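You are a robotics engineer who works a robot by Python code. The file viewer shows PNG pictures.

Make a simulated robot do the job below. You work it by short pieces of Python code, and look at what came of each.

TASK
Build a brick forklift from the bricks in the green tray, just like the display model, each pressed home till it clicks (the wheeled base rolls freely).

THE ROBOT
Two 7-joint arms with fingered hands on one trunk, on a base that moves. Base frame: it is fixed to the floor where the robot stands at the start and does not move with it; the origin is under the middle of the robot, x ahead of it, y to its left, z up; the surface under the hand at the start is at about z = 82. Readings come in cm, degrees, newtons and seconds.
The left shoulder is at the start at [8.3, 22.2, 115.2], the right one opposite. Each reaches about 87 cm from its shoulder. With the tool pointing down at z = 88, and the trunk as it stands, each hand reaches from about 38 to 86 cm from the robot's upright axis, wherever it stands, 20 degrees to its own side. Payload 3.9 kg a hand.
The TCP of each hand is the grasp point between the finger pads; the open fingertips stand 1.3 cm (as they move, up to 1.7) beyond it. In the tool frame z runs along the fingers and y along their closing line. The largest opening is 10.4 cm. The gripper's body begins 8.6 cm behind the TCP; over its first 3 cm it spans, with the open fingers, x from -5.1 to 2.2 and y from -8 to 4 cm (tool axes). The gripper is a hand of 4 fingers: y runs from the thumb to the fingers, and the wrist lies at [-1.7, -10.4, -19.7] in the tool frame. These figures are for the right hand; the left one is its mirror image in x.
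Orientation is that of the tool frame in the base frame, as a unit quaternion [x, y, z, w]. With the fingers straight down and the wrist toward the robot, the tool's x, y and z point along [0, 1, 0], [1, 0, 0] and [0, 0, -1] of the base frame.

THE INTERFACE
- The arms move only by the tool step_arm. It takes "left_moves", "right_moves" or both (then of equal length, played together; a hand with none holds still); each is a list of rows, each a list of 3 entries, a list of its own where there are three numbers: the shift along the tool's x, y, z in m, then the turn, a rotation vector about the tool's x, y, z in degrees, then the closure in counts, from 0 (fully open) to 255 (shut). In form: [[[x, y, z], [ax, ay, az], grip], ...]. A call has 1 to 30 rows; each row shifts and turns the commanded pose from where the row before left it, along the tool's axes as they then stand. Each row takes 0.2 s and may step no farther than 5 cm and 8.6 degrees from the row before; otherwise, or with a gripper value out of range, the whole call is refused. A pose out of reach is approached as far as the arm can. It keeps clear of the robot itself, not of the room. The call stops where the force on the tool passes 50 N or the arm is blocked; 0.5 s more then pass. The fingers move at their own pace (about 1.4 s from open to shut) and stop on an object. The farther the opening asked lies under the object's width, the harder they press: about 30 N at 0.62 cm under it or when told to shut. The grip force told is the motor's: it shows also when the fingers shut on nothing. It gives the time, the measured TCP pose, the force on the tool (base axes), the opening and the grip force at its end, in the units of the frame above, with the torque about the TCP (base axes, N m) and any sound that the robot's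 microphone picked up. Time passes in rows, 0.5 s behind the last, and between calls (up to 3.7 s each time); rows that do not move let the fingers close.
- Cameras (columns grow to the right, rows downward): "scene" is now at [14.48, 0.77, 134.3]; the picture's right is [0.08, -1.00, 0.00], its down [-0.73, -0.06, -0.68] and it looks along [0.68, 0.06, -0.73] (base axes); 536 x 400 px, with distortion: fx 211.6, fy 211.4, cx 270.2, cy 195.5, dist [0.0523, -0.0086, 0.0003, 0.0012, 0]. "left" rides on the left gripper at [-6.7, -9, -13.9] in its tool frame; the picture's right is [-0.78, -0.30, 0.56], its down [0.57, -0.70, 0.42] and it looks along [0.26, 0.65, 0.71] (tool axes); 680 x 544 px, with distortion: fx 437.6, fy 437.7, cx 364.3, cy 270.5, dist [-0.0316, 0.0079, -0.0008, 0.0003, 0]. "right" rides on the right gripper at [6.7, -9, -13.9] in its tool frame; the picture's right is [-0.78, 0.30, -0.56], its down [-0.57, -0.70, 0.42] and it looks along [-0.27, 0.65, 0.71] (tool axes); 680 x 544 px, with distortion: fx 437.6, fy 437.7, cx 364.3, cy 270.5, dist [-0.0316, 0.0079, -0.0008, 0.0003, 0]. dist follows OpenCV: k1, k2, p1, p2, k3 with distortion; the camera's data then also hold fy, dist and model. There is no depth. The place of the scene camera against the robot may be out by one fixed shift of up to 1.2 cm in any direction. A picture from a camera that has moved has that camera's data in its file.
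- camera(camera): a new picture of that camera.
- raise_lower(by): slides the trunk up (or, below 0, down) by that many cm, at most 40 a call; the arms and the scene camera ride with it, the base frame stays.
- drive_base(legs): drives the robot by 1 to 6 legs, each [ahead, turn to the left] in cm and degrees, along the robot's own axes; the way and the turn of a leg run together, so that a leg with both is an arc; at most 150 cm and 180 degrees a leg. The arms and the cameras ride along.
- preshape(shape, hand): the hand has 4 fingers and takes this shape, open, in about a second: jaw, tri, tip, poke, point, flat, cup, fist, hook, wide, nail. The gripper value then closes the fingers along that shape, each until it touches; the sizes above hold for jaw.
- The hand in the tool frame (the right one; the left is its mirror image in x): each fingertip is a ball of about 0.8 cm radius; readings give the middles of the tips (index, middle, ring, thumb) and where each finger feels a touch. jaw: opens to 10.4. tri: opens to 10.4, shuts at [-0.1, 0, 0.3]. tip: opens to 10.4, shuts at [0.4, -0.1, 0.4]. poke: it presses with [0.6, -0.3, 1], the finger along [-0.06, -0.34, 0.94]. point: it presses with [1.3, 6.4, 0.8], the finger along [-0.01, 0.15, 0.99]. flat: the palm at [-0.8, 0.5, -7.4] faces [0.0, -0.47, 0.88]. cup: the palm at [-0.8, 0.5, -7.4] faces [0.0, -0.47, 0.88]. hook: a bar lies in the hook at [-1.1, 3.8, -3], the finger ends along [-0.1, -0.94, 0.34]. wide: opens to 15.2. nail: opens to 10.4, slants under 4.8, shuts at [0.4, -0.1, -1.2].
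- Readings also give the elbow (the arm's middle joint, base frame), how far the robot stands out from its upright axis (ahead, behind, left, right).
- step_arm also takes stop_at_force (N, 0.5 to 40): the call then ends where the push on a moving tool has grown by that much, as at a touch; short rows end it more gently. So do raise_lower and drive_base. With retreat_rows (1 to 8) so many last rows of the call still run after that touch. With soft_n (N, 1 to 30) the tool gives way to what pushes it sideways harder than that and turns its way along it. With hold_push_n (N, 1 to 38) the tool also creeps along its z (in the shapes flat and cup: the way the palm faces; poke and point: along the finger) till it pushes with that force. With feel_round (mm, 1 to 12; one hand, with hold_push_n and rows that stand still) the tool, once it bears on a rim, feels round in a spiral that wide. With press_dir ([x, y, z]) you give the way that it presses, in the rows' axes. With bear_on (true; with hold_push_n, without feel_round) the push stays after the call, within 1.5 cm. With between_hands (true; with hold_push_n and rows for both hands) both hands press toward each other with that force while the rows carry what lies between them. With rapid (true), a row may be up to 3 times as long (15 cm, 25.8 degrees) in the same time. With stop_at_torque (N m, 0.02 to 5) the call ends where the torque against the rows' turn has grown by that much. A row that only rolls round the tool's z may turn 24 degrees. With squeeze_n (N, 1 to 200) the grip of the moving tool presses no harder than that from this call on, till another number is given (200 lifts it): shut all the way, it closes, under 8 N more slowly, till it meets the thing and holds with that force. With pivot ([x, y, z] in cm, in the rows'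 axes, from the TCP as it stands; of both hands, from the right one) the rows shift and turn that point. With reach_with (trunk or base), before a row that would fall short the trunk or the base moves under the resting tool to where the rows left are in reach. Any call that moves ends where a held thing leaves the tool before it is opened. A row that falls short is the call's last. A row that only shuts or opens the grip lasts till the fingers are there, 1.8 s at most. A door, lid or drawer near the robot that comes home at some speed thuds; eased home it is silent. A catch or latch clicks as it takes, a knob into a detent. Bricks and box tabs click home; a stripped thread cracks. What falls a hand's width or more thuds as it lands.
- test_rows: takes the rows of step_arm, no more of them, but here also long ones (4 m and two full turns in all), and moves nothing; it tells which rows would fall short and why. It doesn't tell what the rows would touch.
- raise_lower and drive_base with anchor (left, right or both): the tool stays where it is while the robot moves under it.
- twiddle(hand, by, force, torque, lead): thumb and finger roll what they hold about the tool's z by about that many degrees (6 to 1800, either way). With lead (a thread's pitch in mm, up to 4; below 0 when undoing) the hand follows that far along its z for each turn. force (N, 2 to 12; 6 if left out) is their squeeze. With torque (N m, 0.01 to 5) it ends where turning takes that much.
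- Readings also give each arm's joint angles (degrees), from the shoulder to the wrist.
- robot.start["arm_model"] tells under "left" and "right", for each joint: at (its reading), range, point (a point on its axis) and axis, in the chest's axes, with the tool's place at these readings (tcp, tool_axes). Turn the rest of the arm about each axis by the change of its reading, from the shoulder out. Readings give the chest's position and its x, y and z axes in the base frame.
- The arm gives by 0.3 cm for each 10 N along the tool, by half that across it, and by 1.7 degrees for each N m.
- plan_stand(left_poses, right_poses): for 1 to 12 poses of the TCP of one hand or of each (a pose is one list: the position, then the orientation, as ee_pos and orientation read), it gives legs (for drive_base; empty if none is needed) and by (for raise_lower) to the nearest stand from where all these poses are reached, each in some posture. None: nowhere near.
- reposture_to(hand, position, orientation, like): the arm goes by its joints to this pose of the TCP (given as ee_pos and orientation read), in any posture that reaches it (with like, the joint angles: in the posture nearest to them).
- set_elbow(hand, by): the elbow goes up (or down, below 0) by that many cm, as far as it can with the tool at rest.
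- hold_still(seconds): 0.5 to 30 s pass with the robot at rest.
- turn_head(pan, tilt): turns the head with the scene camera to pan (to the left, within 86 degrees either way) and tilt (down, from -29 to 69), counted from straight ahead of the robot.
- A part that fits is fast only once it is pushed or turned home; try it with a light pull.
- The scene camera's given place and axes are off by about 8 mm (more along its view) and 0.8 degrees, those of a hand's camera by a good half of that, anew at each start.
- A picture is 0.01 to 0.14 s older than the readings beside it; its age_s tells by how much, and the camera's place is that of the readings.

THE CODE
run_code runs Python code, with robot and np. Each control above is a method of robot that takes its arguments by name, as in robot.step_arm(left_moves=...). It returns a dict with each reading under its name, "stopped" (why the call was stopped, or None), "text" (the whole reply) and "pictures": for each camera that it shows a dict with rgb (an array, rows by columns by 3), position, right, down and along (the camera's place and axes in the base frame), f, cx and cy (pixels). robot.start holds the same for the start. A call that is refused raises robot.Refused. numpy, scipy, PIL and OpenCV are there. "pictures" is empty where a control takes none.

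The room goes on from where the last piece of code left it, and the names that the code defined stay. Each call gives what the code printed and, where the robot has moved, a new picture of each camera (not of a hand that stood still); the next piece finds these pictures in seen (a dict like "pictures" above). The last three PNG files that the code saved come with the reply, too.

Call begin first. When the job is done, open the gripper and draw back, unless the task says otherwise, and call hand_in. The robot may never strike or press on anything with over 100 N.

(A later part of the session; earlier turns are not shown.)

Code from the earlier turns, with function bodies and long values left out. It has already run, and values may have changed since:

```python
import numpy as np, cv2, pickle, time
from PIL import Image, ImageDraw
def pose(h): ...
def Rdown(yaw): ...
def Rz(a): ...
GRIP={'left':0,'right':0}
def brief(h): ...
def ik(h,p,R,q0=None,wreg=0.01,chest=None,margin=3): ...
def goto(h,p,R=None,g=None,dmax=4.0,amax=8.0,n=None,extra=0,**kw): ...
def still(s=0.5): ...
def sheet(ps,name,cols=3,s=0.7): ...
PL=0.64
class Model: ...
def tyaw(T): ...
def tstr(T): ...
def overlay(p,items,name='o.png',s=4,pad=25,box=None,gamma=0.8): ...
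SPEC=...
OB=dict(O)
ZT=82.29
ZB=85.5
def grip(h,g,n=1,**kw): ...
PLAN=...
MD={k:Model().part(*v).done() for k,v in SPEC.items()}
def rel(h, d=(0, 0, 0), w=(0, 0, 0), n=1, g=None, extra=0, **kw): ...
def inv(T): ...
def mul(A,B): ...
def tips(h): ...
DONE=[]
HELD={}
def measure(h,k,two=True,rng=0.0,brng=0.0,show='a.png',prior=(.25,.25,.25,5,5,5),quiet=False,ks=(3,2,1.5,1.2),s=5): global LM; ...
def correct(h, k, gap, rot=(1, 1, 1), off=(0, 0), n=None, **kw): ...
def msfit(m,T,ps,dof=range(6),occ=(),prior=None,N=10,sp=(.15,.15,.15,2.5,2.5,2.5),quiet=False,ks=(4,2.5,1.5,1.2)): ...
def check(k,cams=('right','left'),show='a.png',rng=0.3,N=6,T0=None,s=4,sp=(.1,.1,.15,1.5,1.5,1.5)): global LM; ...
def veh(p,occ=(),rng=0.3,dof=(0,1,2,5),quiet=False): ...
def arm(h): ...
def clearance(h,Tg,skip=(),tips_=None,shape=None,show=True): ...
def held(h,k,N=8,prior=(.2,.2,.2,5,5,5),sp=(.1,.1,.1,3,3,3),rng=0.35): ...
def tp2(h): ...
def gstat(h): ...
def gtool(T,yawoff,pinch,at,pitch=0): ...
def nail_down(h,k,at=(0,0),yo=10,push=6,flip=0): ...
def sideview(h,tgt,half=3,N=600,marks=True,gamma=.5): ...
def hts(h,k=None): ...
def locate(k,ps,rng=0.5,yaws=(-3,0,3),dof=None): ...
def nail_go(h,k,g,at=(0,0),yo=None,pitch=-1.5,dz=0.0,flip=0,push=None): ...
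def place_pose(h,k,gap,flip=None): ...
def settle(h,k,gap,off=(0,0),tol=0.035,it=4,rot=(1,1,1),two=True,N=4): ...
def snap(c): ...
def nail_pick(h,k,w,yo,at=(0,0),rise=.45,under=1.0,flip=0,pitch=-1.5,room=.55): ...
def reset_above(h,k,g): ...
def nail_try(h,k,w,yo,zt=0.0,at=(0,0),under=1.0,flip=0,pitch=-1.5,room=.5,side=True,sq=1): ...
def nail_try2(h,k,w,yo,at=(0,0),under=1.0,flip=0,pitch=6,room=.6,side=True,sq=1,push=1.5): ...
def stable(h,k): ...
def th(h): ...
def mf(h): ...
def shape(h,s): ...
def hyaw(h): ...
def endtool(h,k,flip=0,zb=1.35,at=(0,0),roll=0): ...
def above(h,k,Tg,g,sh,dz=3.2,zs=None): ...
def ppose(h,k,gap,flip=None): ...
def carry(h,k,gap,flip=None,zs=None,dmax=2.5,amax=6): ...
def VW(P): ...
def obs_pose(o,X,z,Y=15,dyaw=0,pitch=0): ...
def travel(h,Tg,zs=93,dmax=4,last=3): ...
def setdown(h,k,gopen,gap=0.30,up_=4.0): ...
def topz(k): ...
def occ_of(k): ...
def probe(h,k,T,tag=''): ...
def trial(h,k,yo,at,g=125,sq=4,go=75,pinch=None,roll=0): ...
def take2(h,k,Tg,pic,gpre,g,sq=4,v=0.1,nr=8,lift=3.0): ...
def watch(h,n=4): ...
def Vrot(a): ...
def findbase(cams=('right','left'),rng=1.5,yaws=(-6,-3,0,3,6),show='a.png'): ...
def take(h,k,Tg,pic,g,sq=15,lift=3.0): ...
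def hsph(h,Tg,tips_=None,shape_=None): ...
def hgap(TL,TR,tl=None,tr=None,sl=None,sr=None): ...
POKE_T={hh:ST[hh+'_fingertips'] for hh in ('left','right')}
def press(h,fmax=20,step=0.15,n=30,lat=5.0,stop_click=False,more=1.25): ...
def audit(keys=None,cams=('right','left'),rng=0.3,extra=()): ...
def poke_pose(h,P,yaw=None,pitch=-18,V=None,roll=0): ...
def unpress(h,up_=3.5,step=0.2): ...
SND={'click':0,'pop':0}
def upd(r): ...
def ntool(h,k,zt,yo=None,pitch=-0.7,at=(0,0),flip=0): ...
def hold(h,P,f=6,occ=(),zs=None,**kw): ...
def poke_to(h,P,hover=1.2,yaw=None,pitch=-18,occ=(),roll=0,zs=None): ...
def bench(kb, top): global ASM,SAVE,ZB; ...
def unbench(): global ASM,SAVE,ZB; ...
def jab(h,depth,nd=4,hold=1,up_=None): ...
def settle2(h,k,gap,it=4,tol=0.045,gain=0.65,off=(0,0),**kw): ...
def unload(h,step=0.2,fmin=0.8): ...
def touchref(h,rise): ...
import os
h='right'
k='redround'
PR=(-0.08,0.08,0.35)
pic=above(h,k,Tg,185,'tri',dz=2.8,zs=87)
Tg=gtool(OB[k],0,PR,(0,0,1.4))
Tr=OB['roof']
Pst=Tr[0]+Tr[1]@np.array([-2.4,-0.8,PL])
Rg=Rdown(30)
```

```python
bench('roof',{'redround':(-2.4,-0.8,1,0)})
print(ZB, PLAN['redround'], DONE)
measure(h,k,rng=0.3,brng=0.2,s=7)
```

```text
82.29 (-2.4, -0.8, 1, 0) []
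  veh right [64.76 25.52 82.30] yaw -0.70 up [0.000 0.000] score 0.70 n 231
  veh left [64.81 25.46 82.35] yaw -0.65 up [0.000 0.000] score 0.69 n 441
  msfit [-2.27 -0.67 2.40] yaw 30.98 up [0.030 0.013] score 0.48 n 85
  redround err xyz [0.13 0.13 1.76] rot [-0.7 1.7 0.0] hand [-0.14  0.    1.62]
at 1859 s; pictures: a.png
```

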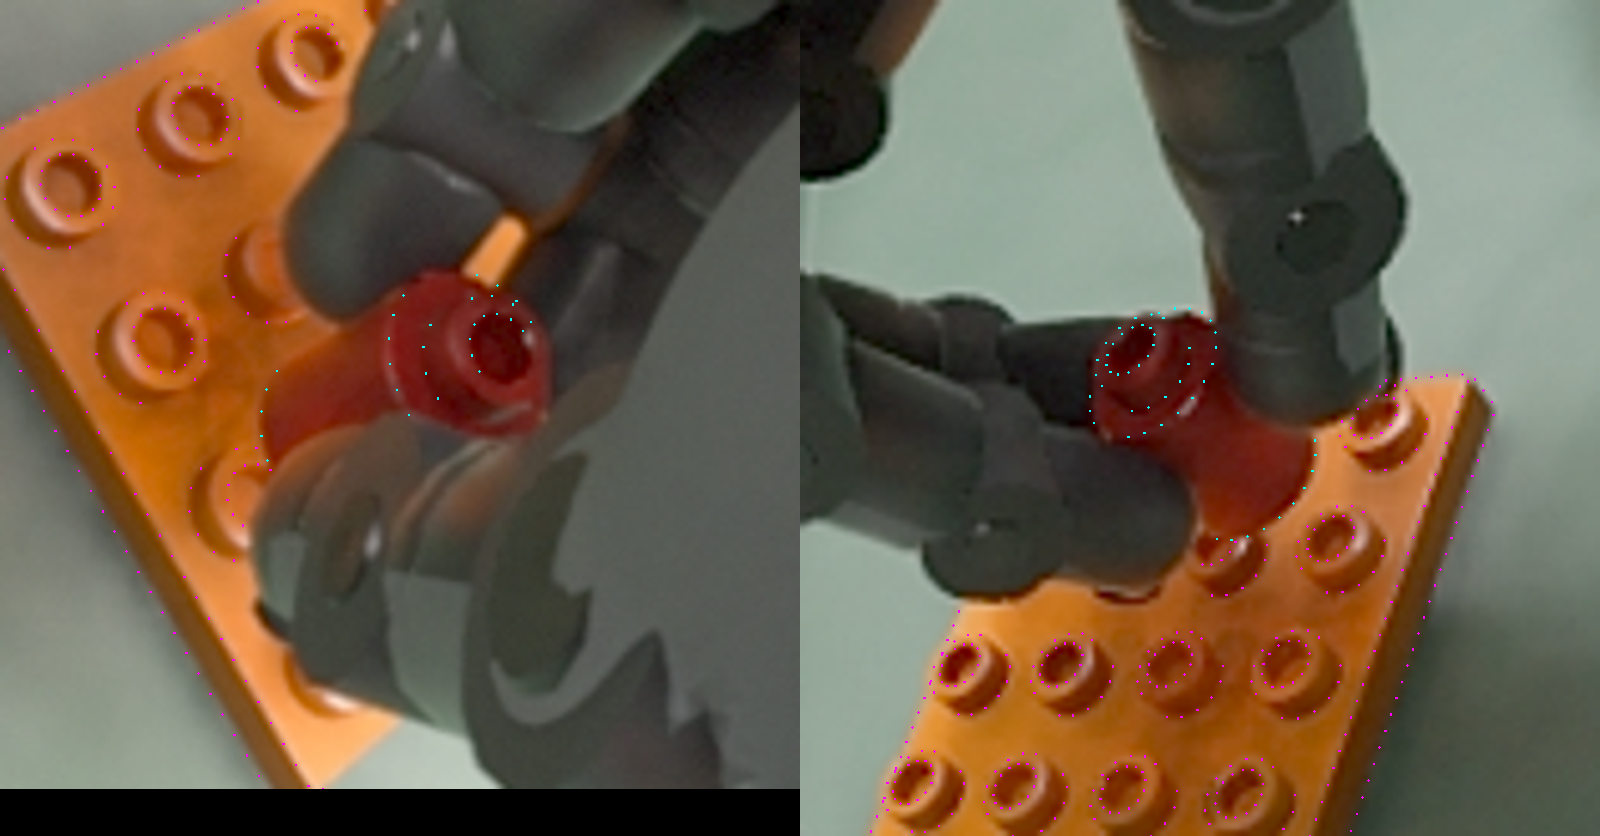

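```python
pr=snap('right');pl=snap('left')
ims=[]
for p in (pr,pl):
    T=msfit(MD['roof'],OB['base'],[p],dof=(0,1,2,5),N=8)
    overlay(p,[(MD['roof'],T)],'o.png',s=6,pad=12); ims.append(np.asarray(Image.open('o.png')))
sheet(ims,'a.png',cols=2,s=1); os.remove('o.png')
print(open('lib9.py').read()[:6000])
```

```text
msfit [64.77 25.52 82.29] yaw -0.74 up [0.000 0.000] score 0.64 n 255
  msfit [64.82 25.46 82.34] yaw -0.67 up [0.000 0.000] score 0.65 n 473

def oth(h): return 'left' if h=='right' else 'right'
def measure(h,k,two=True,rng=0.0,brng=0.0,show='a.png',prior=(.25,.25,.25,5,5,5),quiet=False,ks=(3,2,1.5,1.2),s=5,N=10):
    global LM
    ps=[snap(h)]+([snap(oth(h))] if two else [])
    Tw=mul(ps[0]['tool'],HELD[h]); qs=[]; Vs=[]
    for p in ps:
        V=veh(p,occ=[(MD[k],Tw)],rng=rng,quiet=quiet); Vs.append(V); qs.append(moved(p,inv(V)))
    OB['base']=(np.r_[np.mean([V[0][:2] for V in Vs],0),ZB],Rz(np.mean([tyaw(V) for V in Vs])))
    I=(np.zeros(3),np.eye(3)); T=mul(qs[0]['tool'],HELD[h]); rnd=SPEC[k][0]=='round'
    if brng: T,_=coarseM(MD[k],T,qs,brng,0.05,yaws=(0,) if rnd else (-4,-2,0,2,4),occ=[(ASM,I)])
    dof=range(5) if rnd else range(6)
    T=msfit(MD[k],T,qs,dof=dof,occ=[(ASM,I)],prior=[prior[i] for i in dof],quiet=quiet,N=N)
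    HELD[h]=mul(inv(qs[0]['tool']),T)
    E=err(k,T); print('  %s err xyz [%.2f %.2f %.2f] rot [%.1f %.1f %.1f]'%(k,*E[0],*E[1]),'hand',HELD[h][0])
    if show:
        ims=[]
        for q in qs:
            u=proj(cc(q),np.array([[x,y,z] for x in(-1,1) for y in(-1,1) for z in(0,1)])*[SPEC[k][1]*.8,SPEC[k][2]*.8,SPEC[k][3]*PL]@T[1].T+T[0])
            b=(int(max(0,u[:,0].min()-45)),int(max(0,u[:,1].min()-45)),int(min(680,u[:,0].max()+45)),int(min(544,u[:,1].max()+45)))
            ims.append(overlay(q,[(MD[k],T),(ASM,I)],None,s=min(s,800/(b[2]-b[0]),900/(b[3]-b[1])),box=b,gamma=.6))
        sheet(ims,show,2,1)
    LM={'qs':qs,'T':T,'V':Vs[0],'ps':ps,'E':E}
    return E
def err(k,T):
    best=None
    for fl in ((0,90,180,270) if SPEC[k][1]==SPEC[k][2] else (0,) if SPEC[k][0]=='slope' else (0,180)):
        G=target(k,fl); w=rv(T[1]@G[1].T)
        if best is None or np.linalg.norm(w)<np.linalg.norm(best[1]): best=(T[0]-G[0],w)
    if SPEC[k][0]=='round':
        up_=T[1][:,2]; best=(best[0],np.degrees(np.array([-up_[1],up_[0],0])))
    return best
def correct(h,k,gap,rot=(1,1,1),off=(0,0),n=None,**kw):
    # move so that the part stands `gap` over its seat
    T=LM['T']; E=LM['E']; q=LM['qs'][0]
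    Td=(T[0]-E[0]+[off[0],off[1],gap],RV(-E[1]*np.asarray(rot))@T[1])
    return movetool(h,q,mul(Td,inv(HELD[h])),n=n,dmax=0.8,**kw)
at 1859 s; pictures: a.png
```

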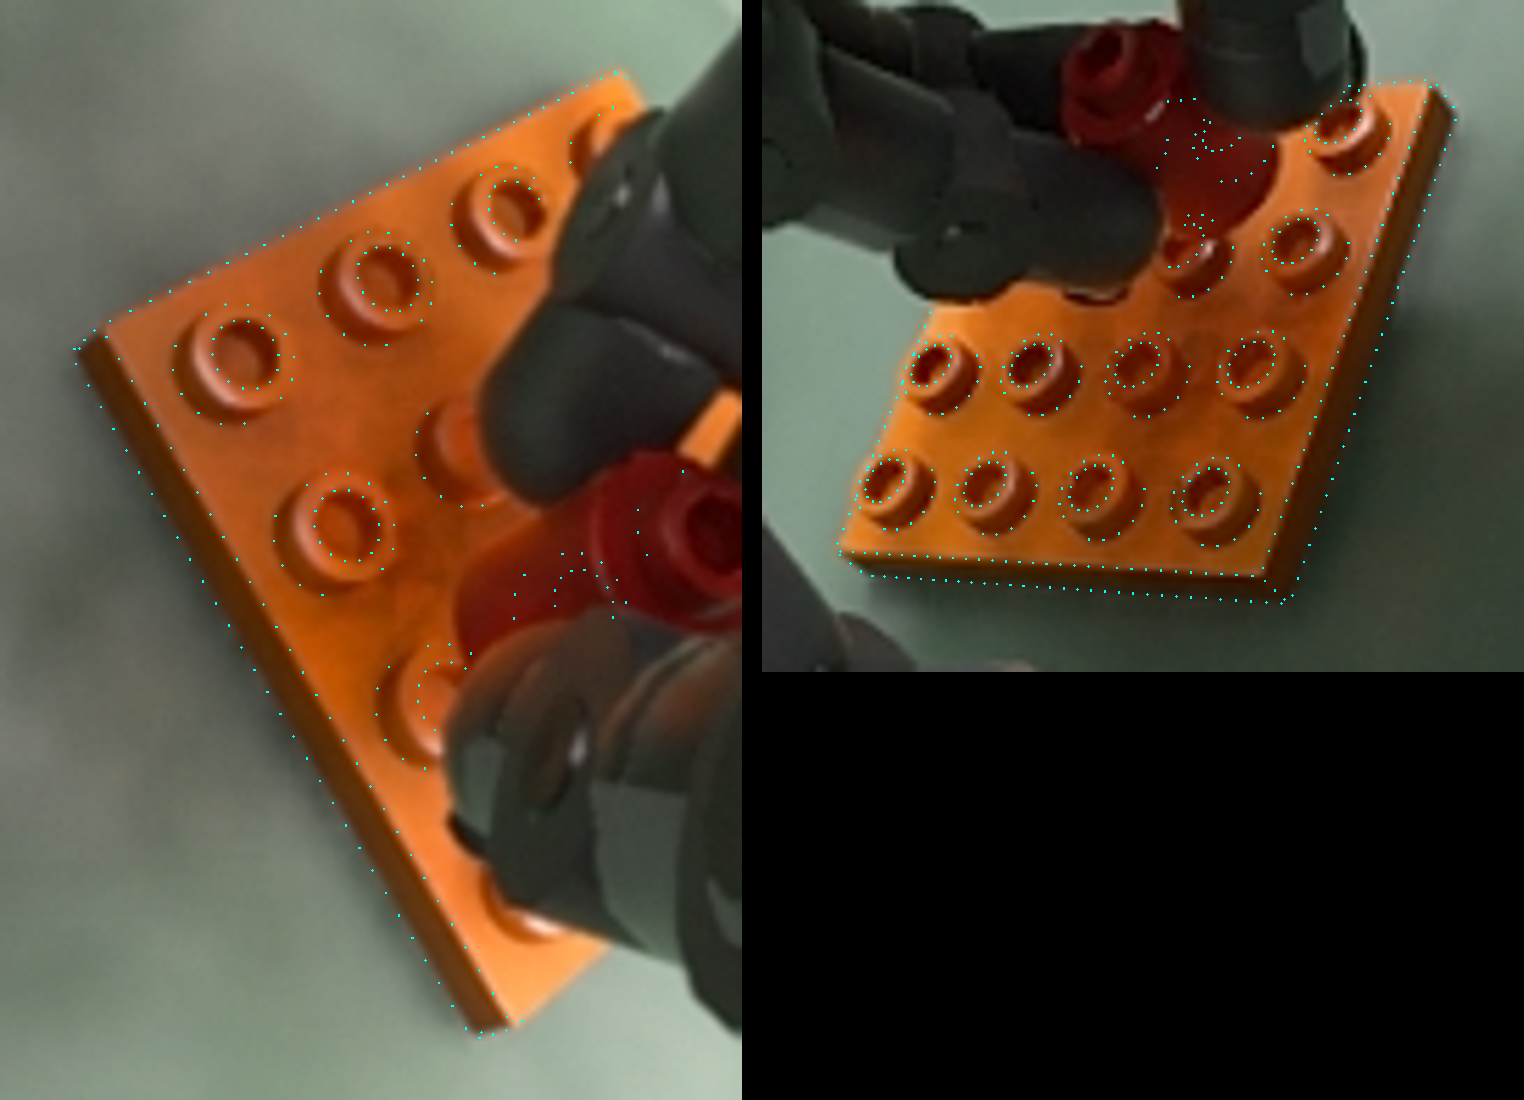

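```python
correct(h,k,0.9); still(0.5); measure(h,k,quiet=True,N=12,s=7)
correct(h,k,0.55); still(0.5); measure(h,k,quiet=True,N=12,s=7)
for i in range(4):
    E=LM['E']
    if np.abs(E[0][:2]).max()<0.05 and abs(E[0][2]-0.5)<0.1: break
    correct(h,k,0.5,rot=(0.5,0.5,0)); still(0.5); measure(h,k,quiet=True,N=10,s=7)
print(OB['base'][0],tyaw(OB['base'])); gstat(h)
```

```text
redround err xyz [-0.01 0.02 0.90] rot [-2.0 -0.3 0.0] hand [-0.16  0.07  1.67]
  redround err xyz [-0.03 -0.03 0.56] rot [1.7 1.4 0.0] hand [-0.11  0.    1.65]
[64.79 25.47 82.29] -0.7156943731295657
   g 255 w 0.65 gf 10.8 z 85.21 [[0.85, 0.96, 0.39], [-1.05, 0.8, 0.34], [0.1, -1.34, 0.18]] [[0.44, 0.61, 0.38], [-0.75, 0.45, 0.41], None, [-0.01, -0.81, 0.31]] [-0.12, -0.22, 0.13]
at 1861 s; pictures: scene, right, a.png
```

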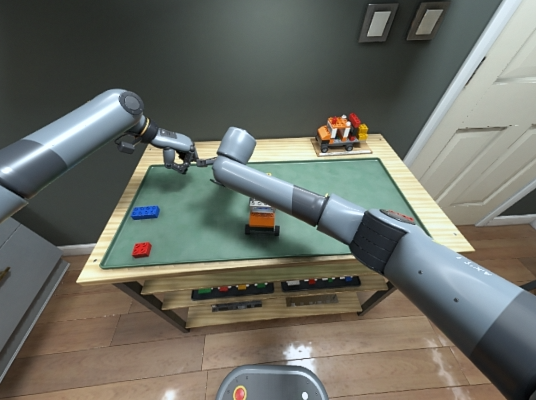

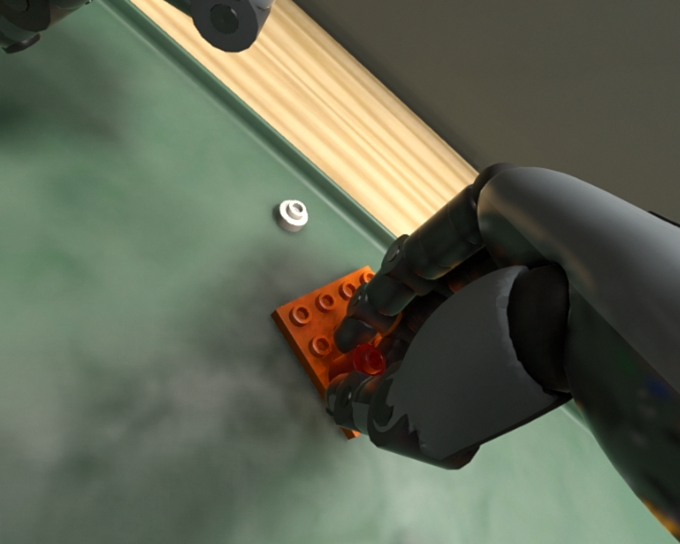

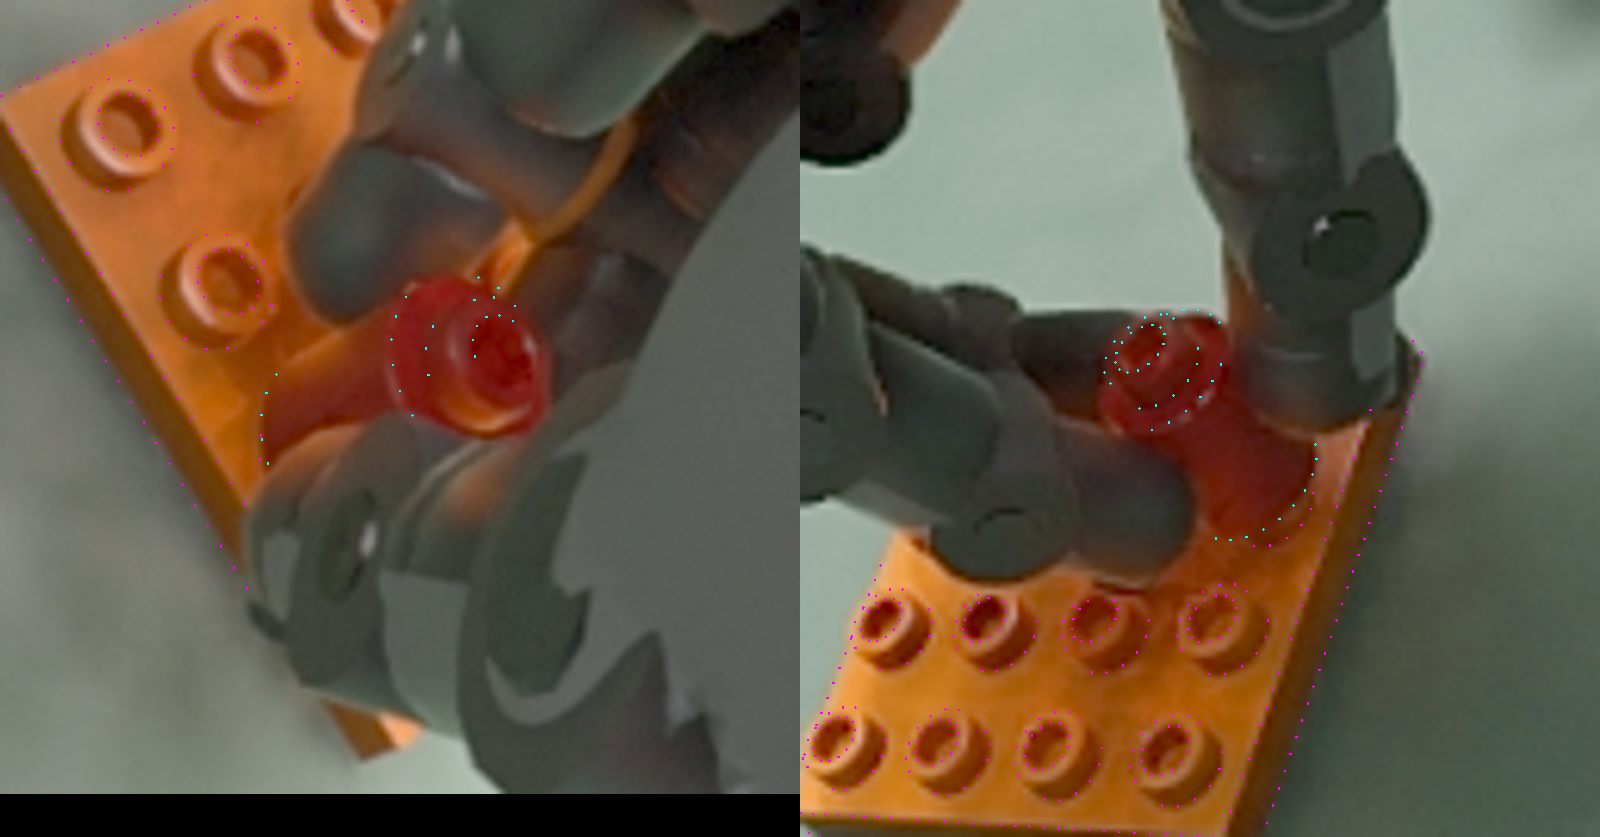

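```python
press(h,fmax=8,step=0.08,n=16,stop_click=True)
gstat(h)
measure(h,k,quiet=True,N=10,s=7)
print(SND,OB['base'][0],tyaw(OB['base']))
```

```text
press 85.18:-0.3 85.15:-0.2 85.16:0.0 84.80:1.2 84.80:1.4 84.75:3.0 84.77:3.7 84.77:3.9 84.81:4.0 84.59:4.9 84.57:5.2 84.57:6.6 84.56:8.4
   g 255 w 0.73 gf 10.2 z 84.56 [[0.85, 0.96, 0.39], [-1.13, 0.87, 0.32], [-0.06, -1.38, 0.21]] [[0.68, 0.8, 0.84], [-0.73, 0.59, 0.47], None, [-0.03, -0.75, 0.32]] [0.81, -1.13, 8.4]
  redround err xyz [0.08 -0.01 0.06] rot [-1.7 -2.3 0.0] hand [-0.22 -0.01  1.57]
{'click': 16, 'pop': 2} [64.64 25.49 82.29] -0.7660592791528504
at 1876 s; pictures: scene, right, a.png
```

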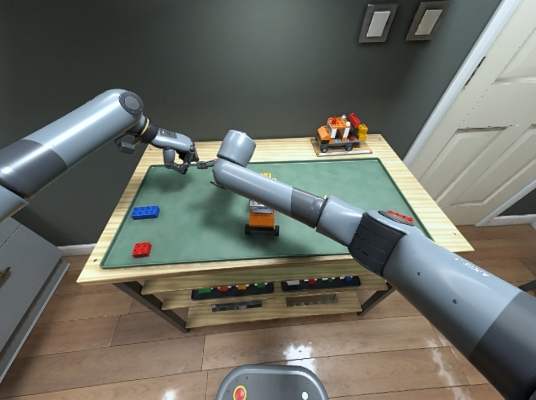

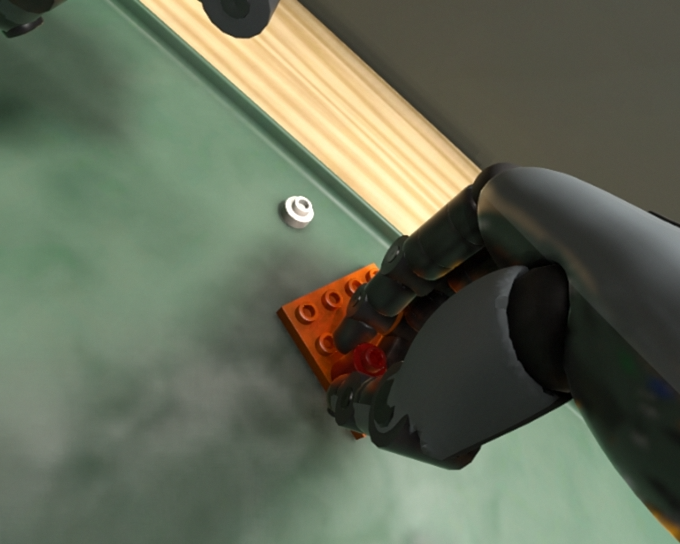

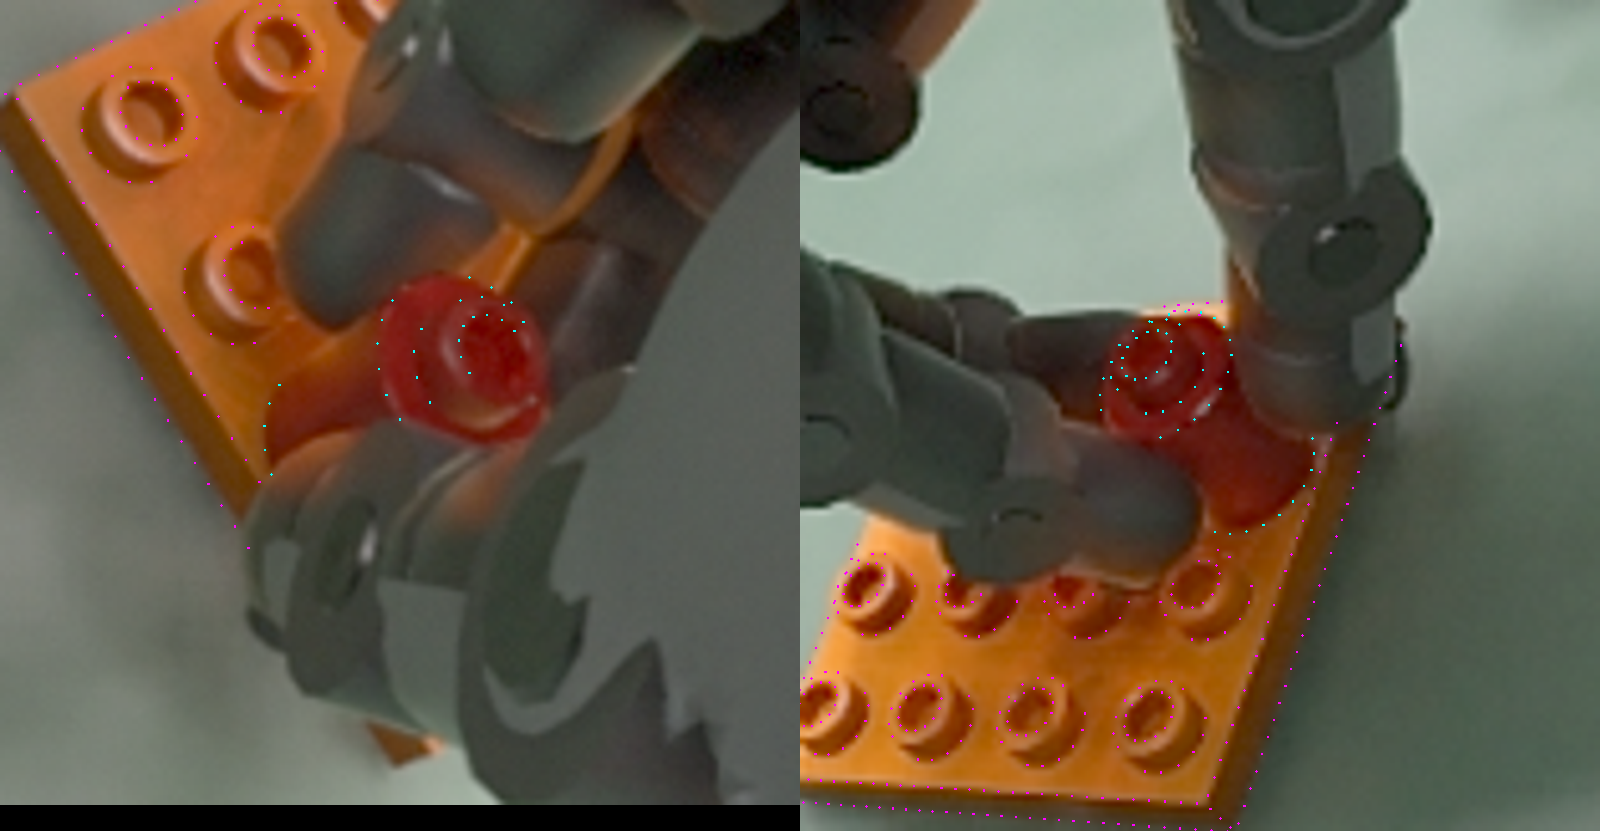

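```python
unload(h,step=0.12)
grip(h,215,n=3); gstat(h)
z0=pose(h)[0][2]
rel(h,(0,0,ZT+PL+1.58+0.38-z0),extra=1); still(0.5); gstat(h)
grip(h,255,n=4,squeeze_n=12); still(0.5); gstat(h)
```

```text
unload 7.1 5.5 2.4 0.8 0.4
   g 215 w 1.57 gf 0.0 z 84.8 [[0.81, 1.64, 0.34], [-1.11, 1.6, 0.33], [-0.07, -1.7, 0.22]] None [0.08, -0.14, 0.02]
   g 215 w 1.57 gf 0.1 z 84.96 [[0.81, 1.64, 0.34], [-1.11, 1.6, 0.33], [-0.07, -1.7, 0.22]] None [0.28, 0.1, -0.2]
   g 255 w 0.51 gf 8.8 z 84.98 [[0.85, 1.06, 0.49], [-1.09, 0.93, 0.33], [0.03, -1.41, 0.35]] [[0.4, 0.73, 0.46], [-0.78, 0.56, 0.4], None, [0.06, -0.74, 0.37]] [0.19, 0.85, 0.71]
at 1885 s; pictures: scene
```

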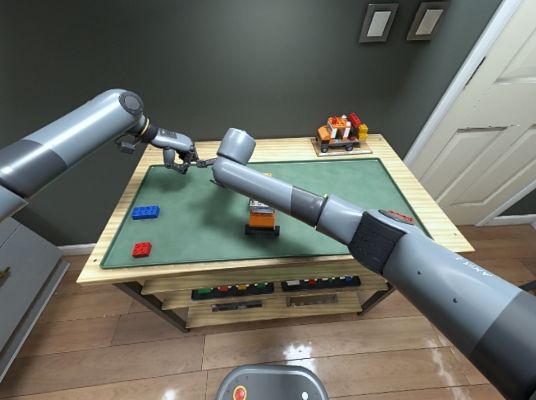

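```python
press(h,fmax=9,step=0.08,n=16,stop_click=True)
gstat(h)
HELD[h]=(np.array([-0.14,0.0,1.92]),HELD[h][1])
measure(h,k,quiet=True,N=12,s=7,brng=0.2)
print(SND,OB['base'][0],tyaw(OB['base']))
```

```text
>> ['heard: click']
   press 84.92:1.8 84.70:1.9 84.70:2.8 84.67:4.4 84.81:4.6 84.79:4.9 84.77:6.7 84.77:7.2 84.72:8.2 CLICK
   g 255 w 0.72 gf 11.8 z 84.72 [[0.84, 1.01, 0.43], [-1.07, 0.98, 0.32], [0.01, -1.28, 0.37]] [[0.35, 0.61, 0.43], [-0.68, 0.52, 0.39], None, [0.02, -0.78, 0.36]] [0.36, -1.04, 8.15]
  redround err xyz [-0.02 -0.04 0.10] rot [-5.8 -1.3 0.0] hand [-0.19 -0.04  1.56]
{'click': 17, 'pop': 2} [64.8  25.58 82.29] 2.0657410110000978
at 1891 s; pictures: scene, a.png
```

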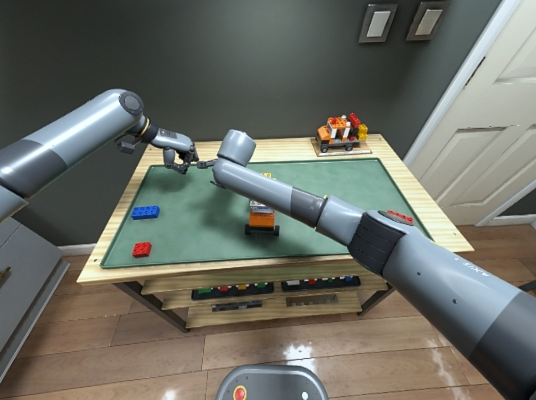

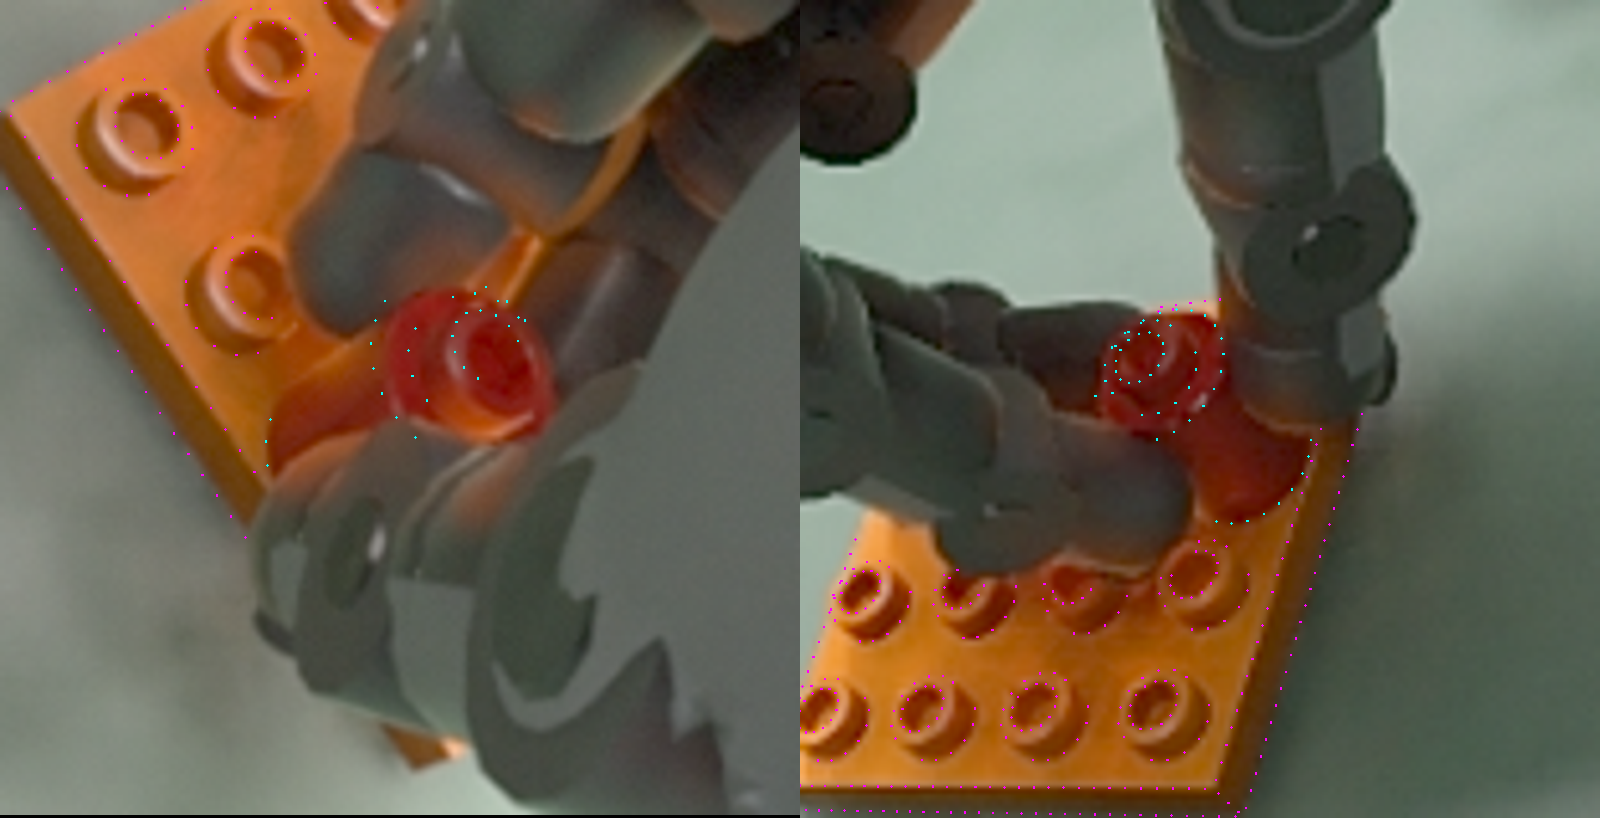

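```python
press(h,fmax=9.8,step=0.08,n=4)
unload(h,step=0.1,fmin=1.2); gstat(h)
import re
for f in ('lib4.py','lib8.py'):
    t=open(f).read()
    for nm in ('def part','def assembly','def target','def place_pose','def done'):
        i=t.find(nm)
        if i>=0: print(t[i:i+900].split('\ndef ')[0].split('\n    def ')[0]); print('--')
```

```text
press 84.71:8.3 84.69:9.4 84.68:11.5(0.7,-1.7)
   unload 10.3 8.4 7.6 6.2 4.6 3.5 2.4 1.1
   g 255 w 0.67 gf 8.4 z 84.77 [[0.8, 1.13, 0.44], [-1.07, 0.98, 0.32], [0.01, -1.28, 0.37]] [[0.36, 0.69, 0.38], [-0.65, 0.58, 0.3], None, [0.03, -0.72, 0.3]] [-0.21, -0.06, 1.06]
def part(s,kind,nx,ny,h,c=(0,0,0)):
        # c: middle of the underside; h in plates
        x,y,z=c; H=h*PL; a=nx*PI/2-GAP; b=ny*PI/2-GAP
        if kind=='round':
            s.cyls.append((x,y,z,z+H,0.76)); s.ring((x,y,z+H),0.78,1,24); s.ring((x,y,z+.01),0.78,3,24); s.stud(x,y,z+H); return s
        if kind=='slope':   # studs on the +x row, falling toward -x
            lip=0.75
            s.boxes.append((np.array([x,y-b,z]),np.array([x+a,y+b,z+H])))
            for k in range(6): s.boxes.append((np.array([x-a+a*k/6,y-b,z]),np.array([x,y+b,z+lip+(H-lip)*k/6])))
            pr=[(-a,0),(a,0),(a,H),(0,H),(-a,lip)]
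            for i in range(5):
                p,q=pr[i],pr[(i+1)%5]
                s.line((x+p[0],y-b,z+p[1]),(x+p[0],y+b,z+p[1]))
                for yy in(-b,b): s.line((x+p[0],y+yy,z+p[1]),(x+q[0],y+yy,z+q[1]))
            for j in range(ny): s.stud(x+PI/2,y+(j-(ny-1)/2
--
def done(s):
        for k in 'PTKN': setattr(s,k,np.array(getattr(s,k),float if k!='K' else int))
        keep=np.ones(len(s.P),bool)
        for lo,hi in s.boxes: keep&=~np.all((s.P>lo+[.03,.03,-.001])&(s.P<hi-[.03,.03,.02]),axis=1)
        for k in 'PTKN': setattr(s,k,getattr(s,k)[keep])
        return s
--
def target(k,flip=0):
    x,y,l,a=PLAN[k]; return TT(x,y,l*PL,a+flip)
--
at 1899 s; pictures: scene
```

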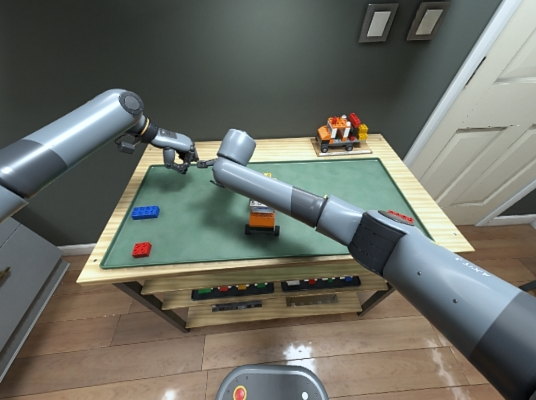

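```python
MD['rpair']=Model().part('box',4,4,1,(0,0,0)).part('round',1,1,3,(-2.4,-0.8,PL)).done()
SPEC['rpair']=('box',4,4,1); 
pr=snap('right');pl=snap('left')
T=msfit(MD['rpair'],OB['base'],[pr,pl],N=8,prior=(0.3,0.3,0.2,3,3,5))
unbench()
PLAN['rpair']=(0,0,10,0)
print(ZB,len(DONE),tstr(OB['base']),tstr(OB['roof']))
k='rpair'
HELD[h]=mul(inv(pr['tool']),T)
rel(h,(0,0,0.5),n=5,extra=1); gstat(h)
rel(h,(0,0,1.0),n=5,extra=2); still(0.5); gstat(h)
pr=snap('right');pl=snap('left')
T=msfit(MD[k],mul(pr['tool'],HELD[h]),[pr,pl],N=12,prior=(0.3,0.3,0.3,6,6,5))
HELD[h]=mul(inv(pr['tool']),T)
sheet([overlay(p,[(MD[k],T)],None,s=5,pad=15,gamma=.6) for p in (pr,pl)],'a.png',2,1)
print(SND)
```

```text
msfit [64.76 25.57 82.42] yaw 2.17 up [0.001 0.012] score 0.57 n 605
85.5 14 [51.44 10.17 85.50] yaw 15.22 up [0.000 0.000] [64.80 25.58 82.29] yaw 2.07 up [0.000 0.000]
   g 255 w 0.66 gf 8.1 z 85.09 [[0.8, 1.13, 0.44], [-1.07, 0.98, 0.32], [0.01, -1.28, 0.37]] [[0.4, 0.69, 0.4], [-0.72, 0.56, 0.41], None, [-0.08, -0.63, 0.29]] None
   g 255 w 0.66 gf 8.3 z 86.25 [[0.8, 1.13, 0.44], [-1.07, 0.98, 0.32], [0.01, -1.28, 0.37]] [[0.38, 0.71, 0.43], [-0.72, 0.65, 0.32], None, [0.06, -0.68, 0.3]] [0.1, 0.11, 0.26]
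  msfit [64.72 25.58 83.88] yaw 2.41 up [-0.014 0.048] score 0.63 n 607
{'click': 17, 'pop': 2}
at 1903 s; pictures: scene, right, a.png
```

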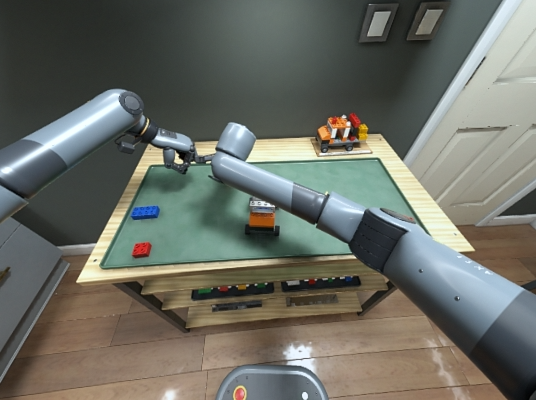

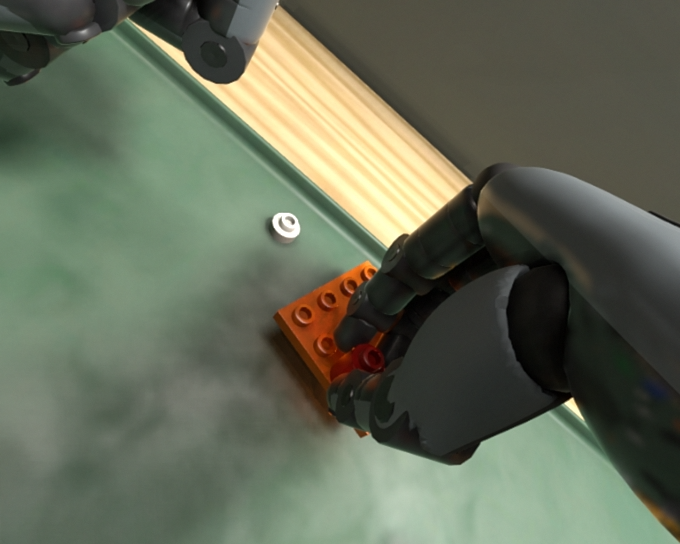

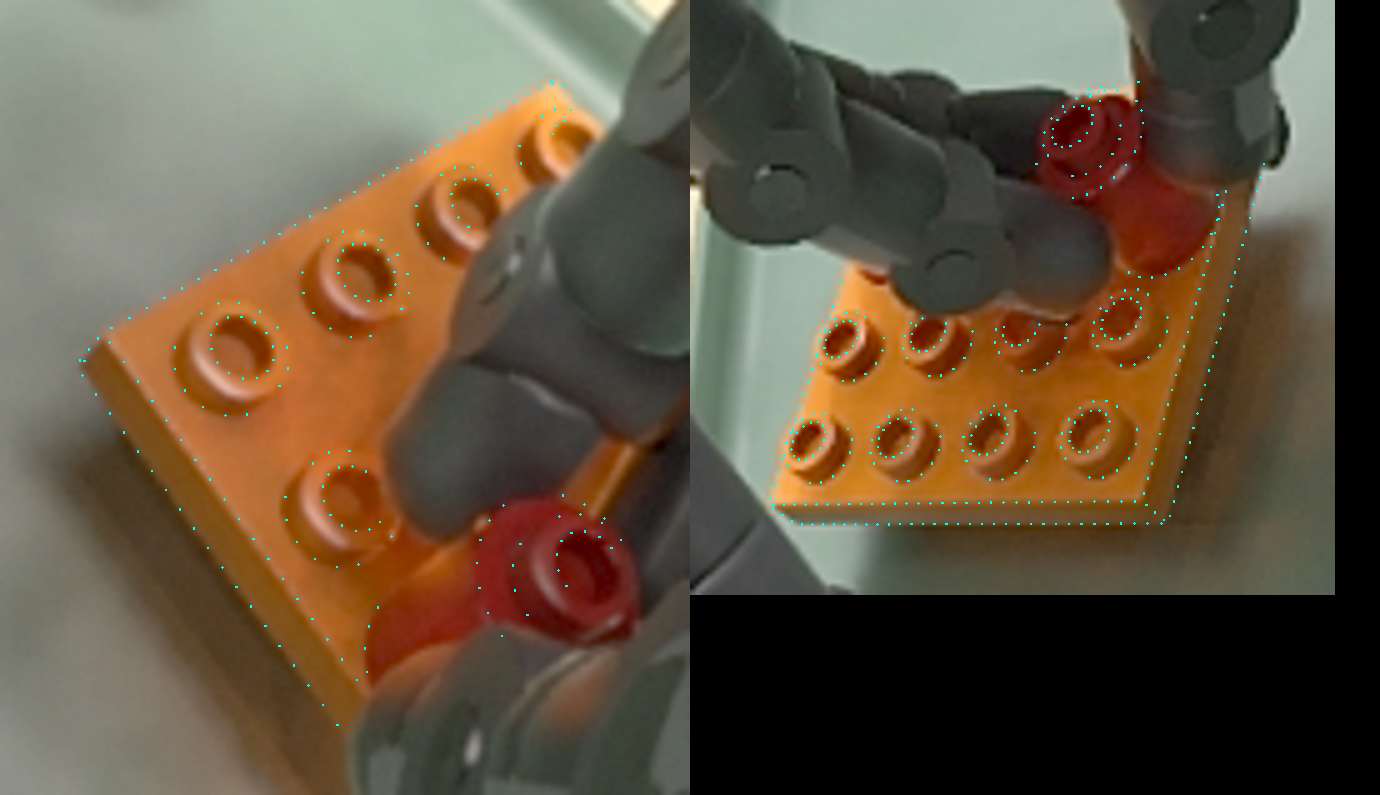

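```python
Tg=ppose(h,k,1.6,0)
print(Tg[0],tyaw(Tg))
rel(h,(0,0,Tg[0][2]+1.5-pose(h)[0][2]),n=12); still(0.5)
pr=snap('right'); T=msfit(MD[k],mul(pr['tool'],HELD[h]),[pr],N=8,prior=(0.2,0.2,0.2,6,6,5)); print(mul(inv(pr['tool']),T)[0],HELD[h][0])
carry(h,k,1.6,0,dmax=1.5,amax=3)
To=obs_pose('left',-0.5,9.0,Y=15,dyaw=15)
print(hgap(To,pose('right')))
travel('left',To,zs=95)
still(0.5)
measure(h,k,rng=0.3,brng=0.3)
```

```text
place yaw 43 [49.22  8.78 95.78]
[49.22  8.78 95.78] 133.15189681765432
  msfit [64.95 25.44 94.77] yaw 1.42 up [-0.016 0.071] score 0.62 n 203
[-0.78  2.54  2.54] [-0.68  2.44  2.37]
   place yaw 43 [49.22  8.78 95.78]
   g 255 w 0.5 gf 8.3 z 95.66 [[0.86, 1.11, 0.44], [-1.19, 1.07, 0.25], [-0.02, -1.21, 0.23]] [[0.4, 0.71, 0.44], [-0.76, 0.61, 0.39], None, [-0.04, -0.65, 0.29]] [-0.14, 0.08, -0.02]
8.660813500996552
  veh right [51.34 10.18 85.46] yaw 15.23 up [0.000 0.000] score 0.61 n 503
  veh left [51.32 10.19 85.58] yaw 15.43 up [0.000 0.000] score 0.62 n 1531
  msfit [0.15 0.08 7.77] yaw -0.83 up [0.005 0.019] score 0.68 n 713
  rpair err xyz [0.15 0.08 1.37] rot [-1.1 0.3 -0.8] hand [-0.79  2.46  2.54]
at 1914 s; pictures: scene, right, left, a.png
```

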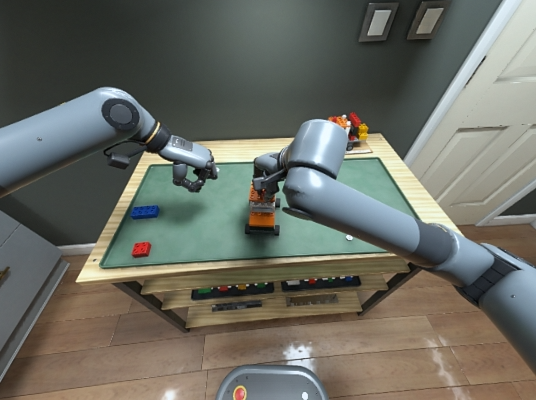

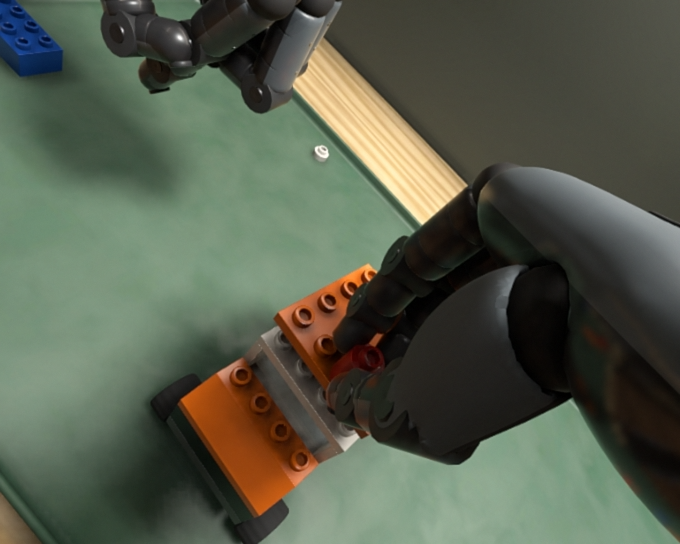

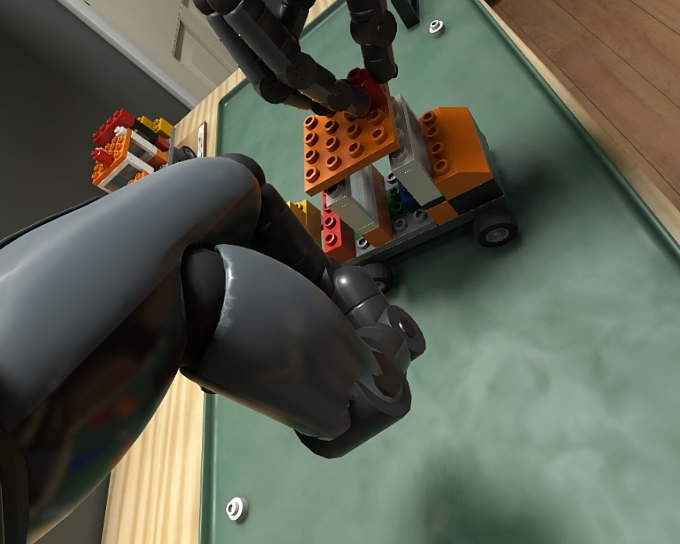

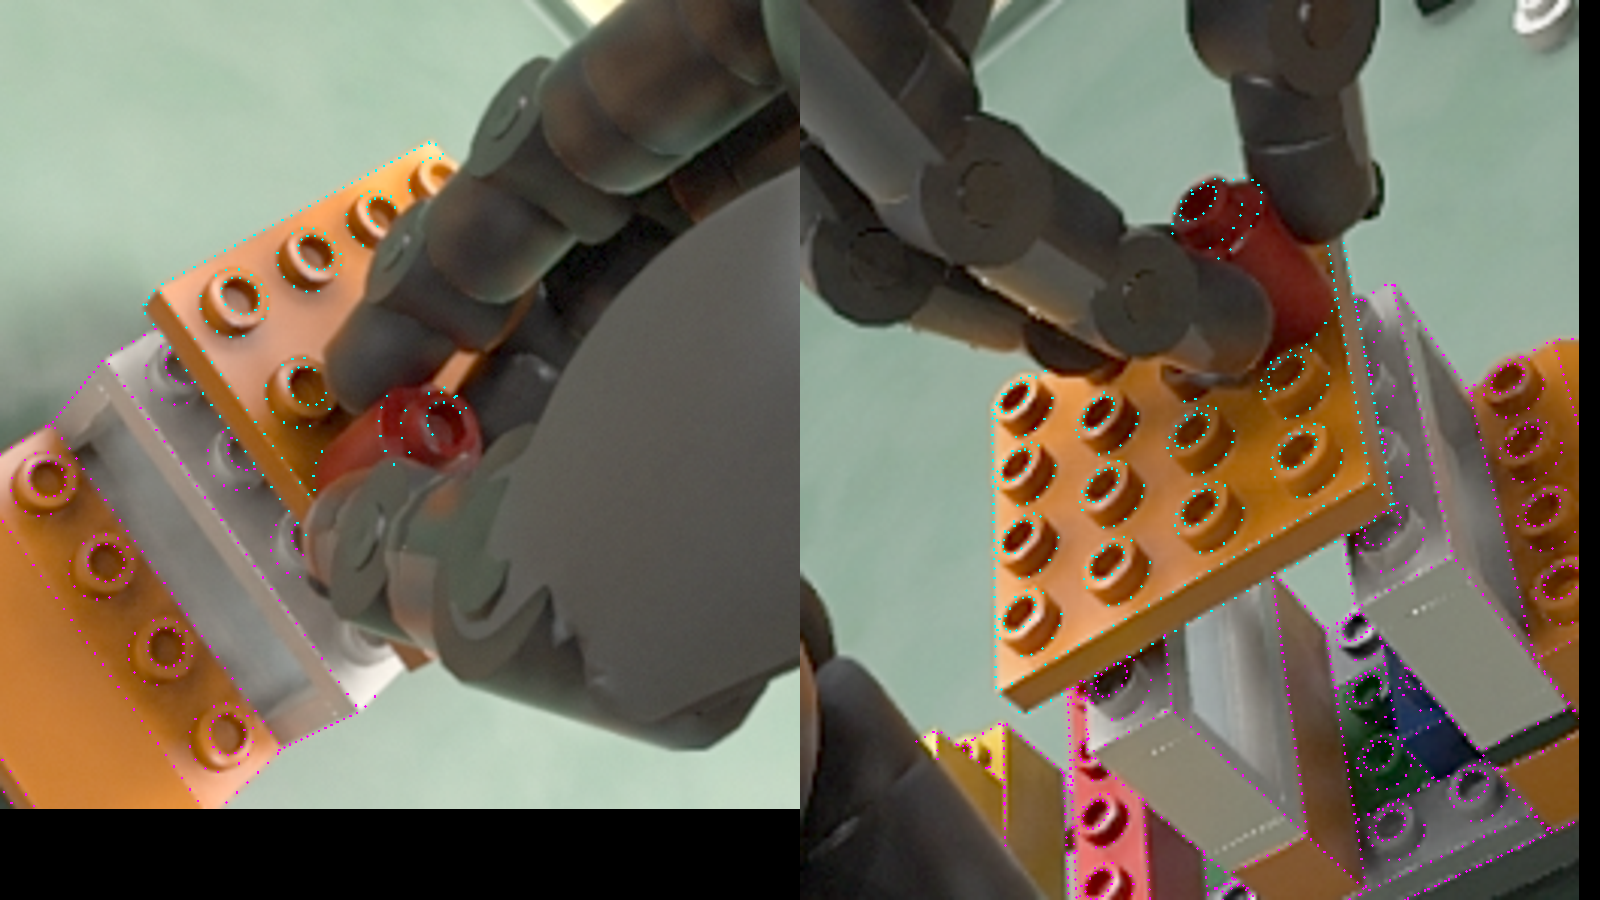

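```python
correct(h,k,0.9); still(0.5); measure(h,k,quiet=True,N=8)
correct(h,k,0.55); still(0.5); measure(h,k,quiet=True,N=8)
for i in range(4):
    E=LM['E']
    if np.abs(E[0][:2]).max()<0.05 and abs(E[0][2]-0.5)<0.1 and np.abs(E[1]).max()<0.9: break
    correct(h,k,0.5,rot=(0.8,0.8,0.8)); still(0.5); measure(h,k,quiet=True,N=8)
gstat(h); tips('left')
```

```text
rpair err xyz [-0.01 -0.05 0.92] rot [-0.1 0.4 -0.3] hand [-0.79  2.46  2.54]
  rpair err xyz [0.03 0.07 0.51] rot [-0.4 -0.0 0.1] hand [-0.79  2.44  2.5 ]
  rpair err xyz [-0.05 0.03 0.50] rot [0.4 0.0 0.2] hand [-0.79  2.45  2.53]
   g 255 w 0.58 gf 9.6 z 94.83 [[0.76, 1.14, 0.52], [-1.17, 1.06, 0.31], [0.04, -1.23, 0.29]] [[0.42, 0.7, 0.38], [-0.67, 0.59, 0.36], None, [0.02, -0.64, 0.33]] [0.08, 0.31, -0.47]
   tips [[-0.53, -1.56, -0.32], [1.08, -0.42, -4.51], [2.98, -0.8, -5.33], [-1.8, 0.06, -3.65]]
at 1917 s; pictures: scene, right, a.png
```

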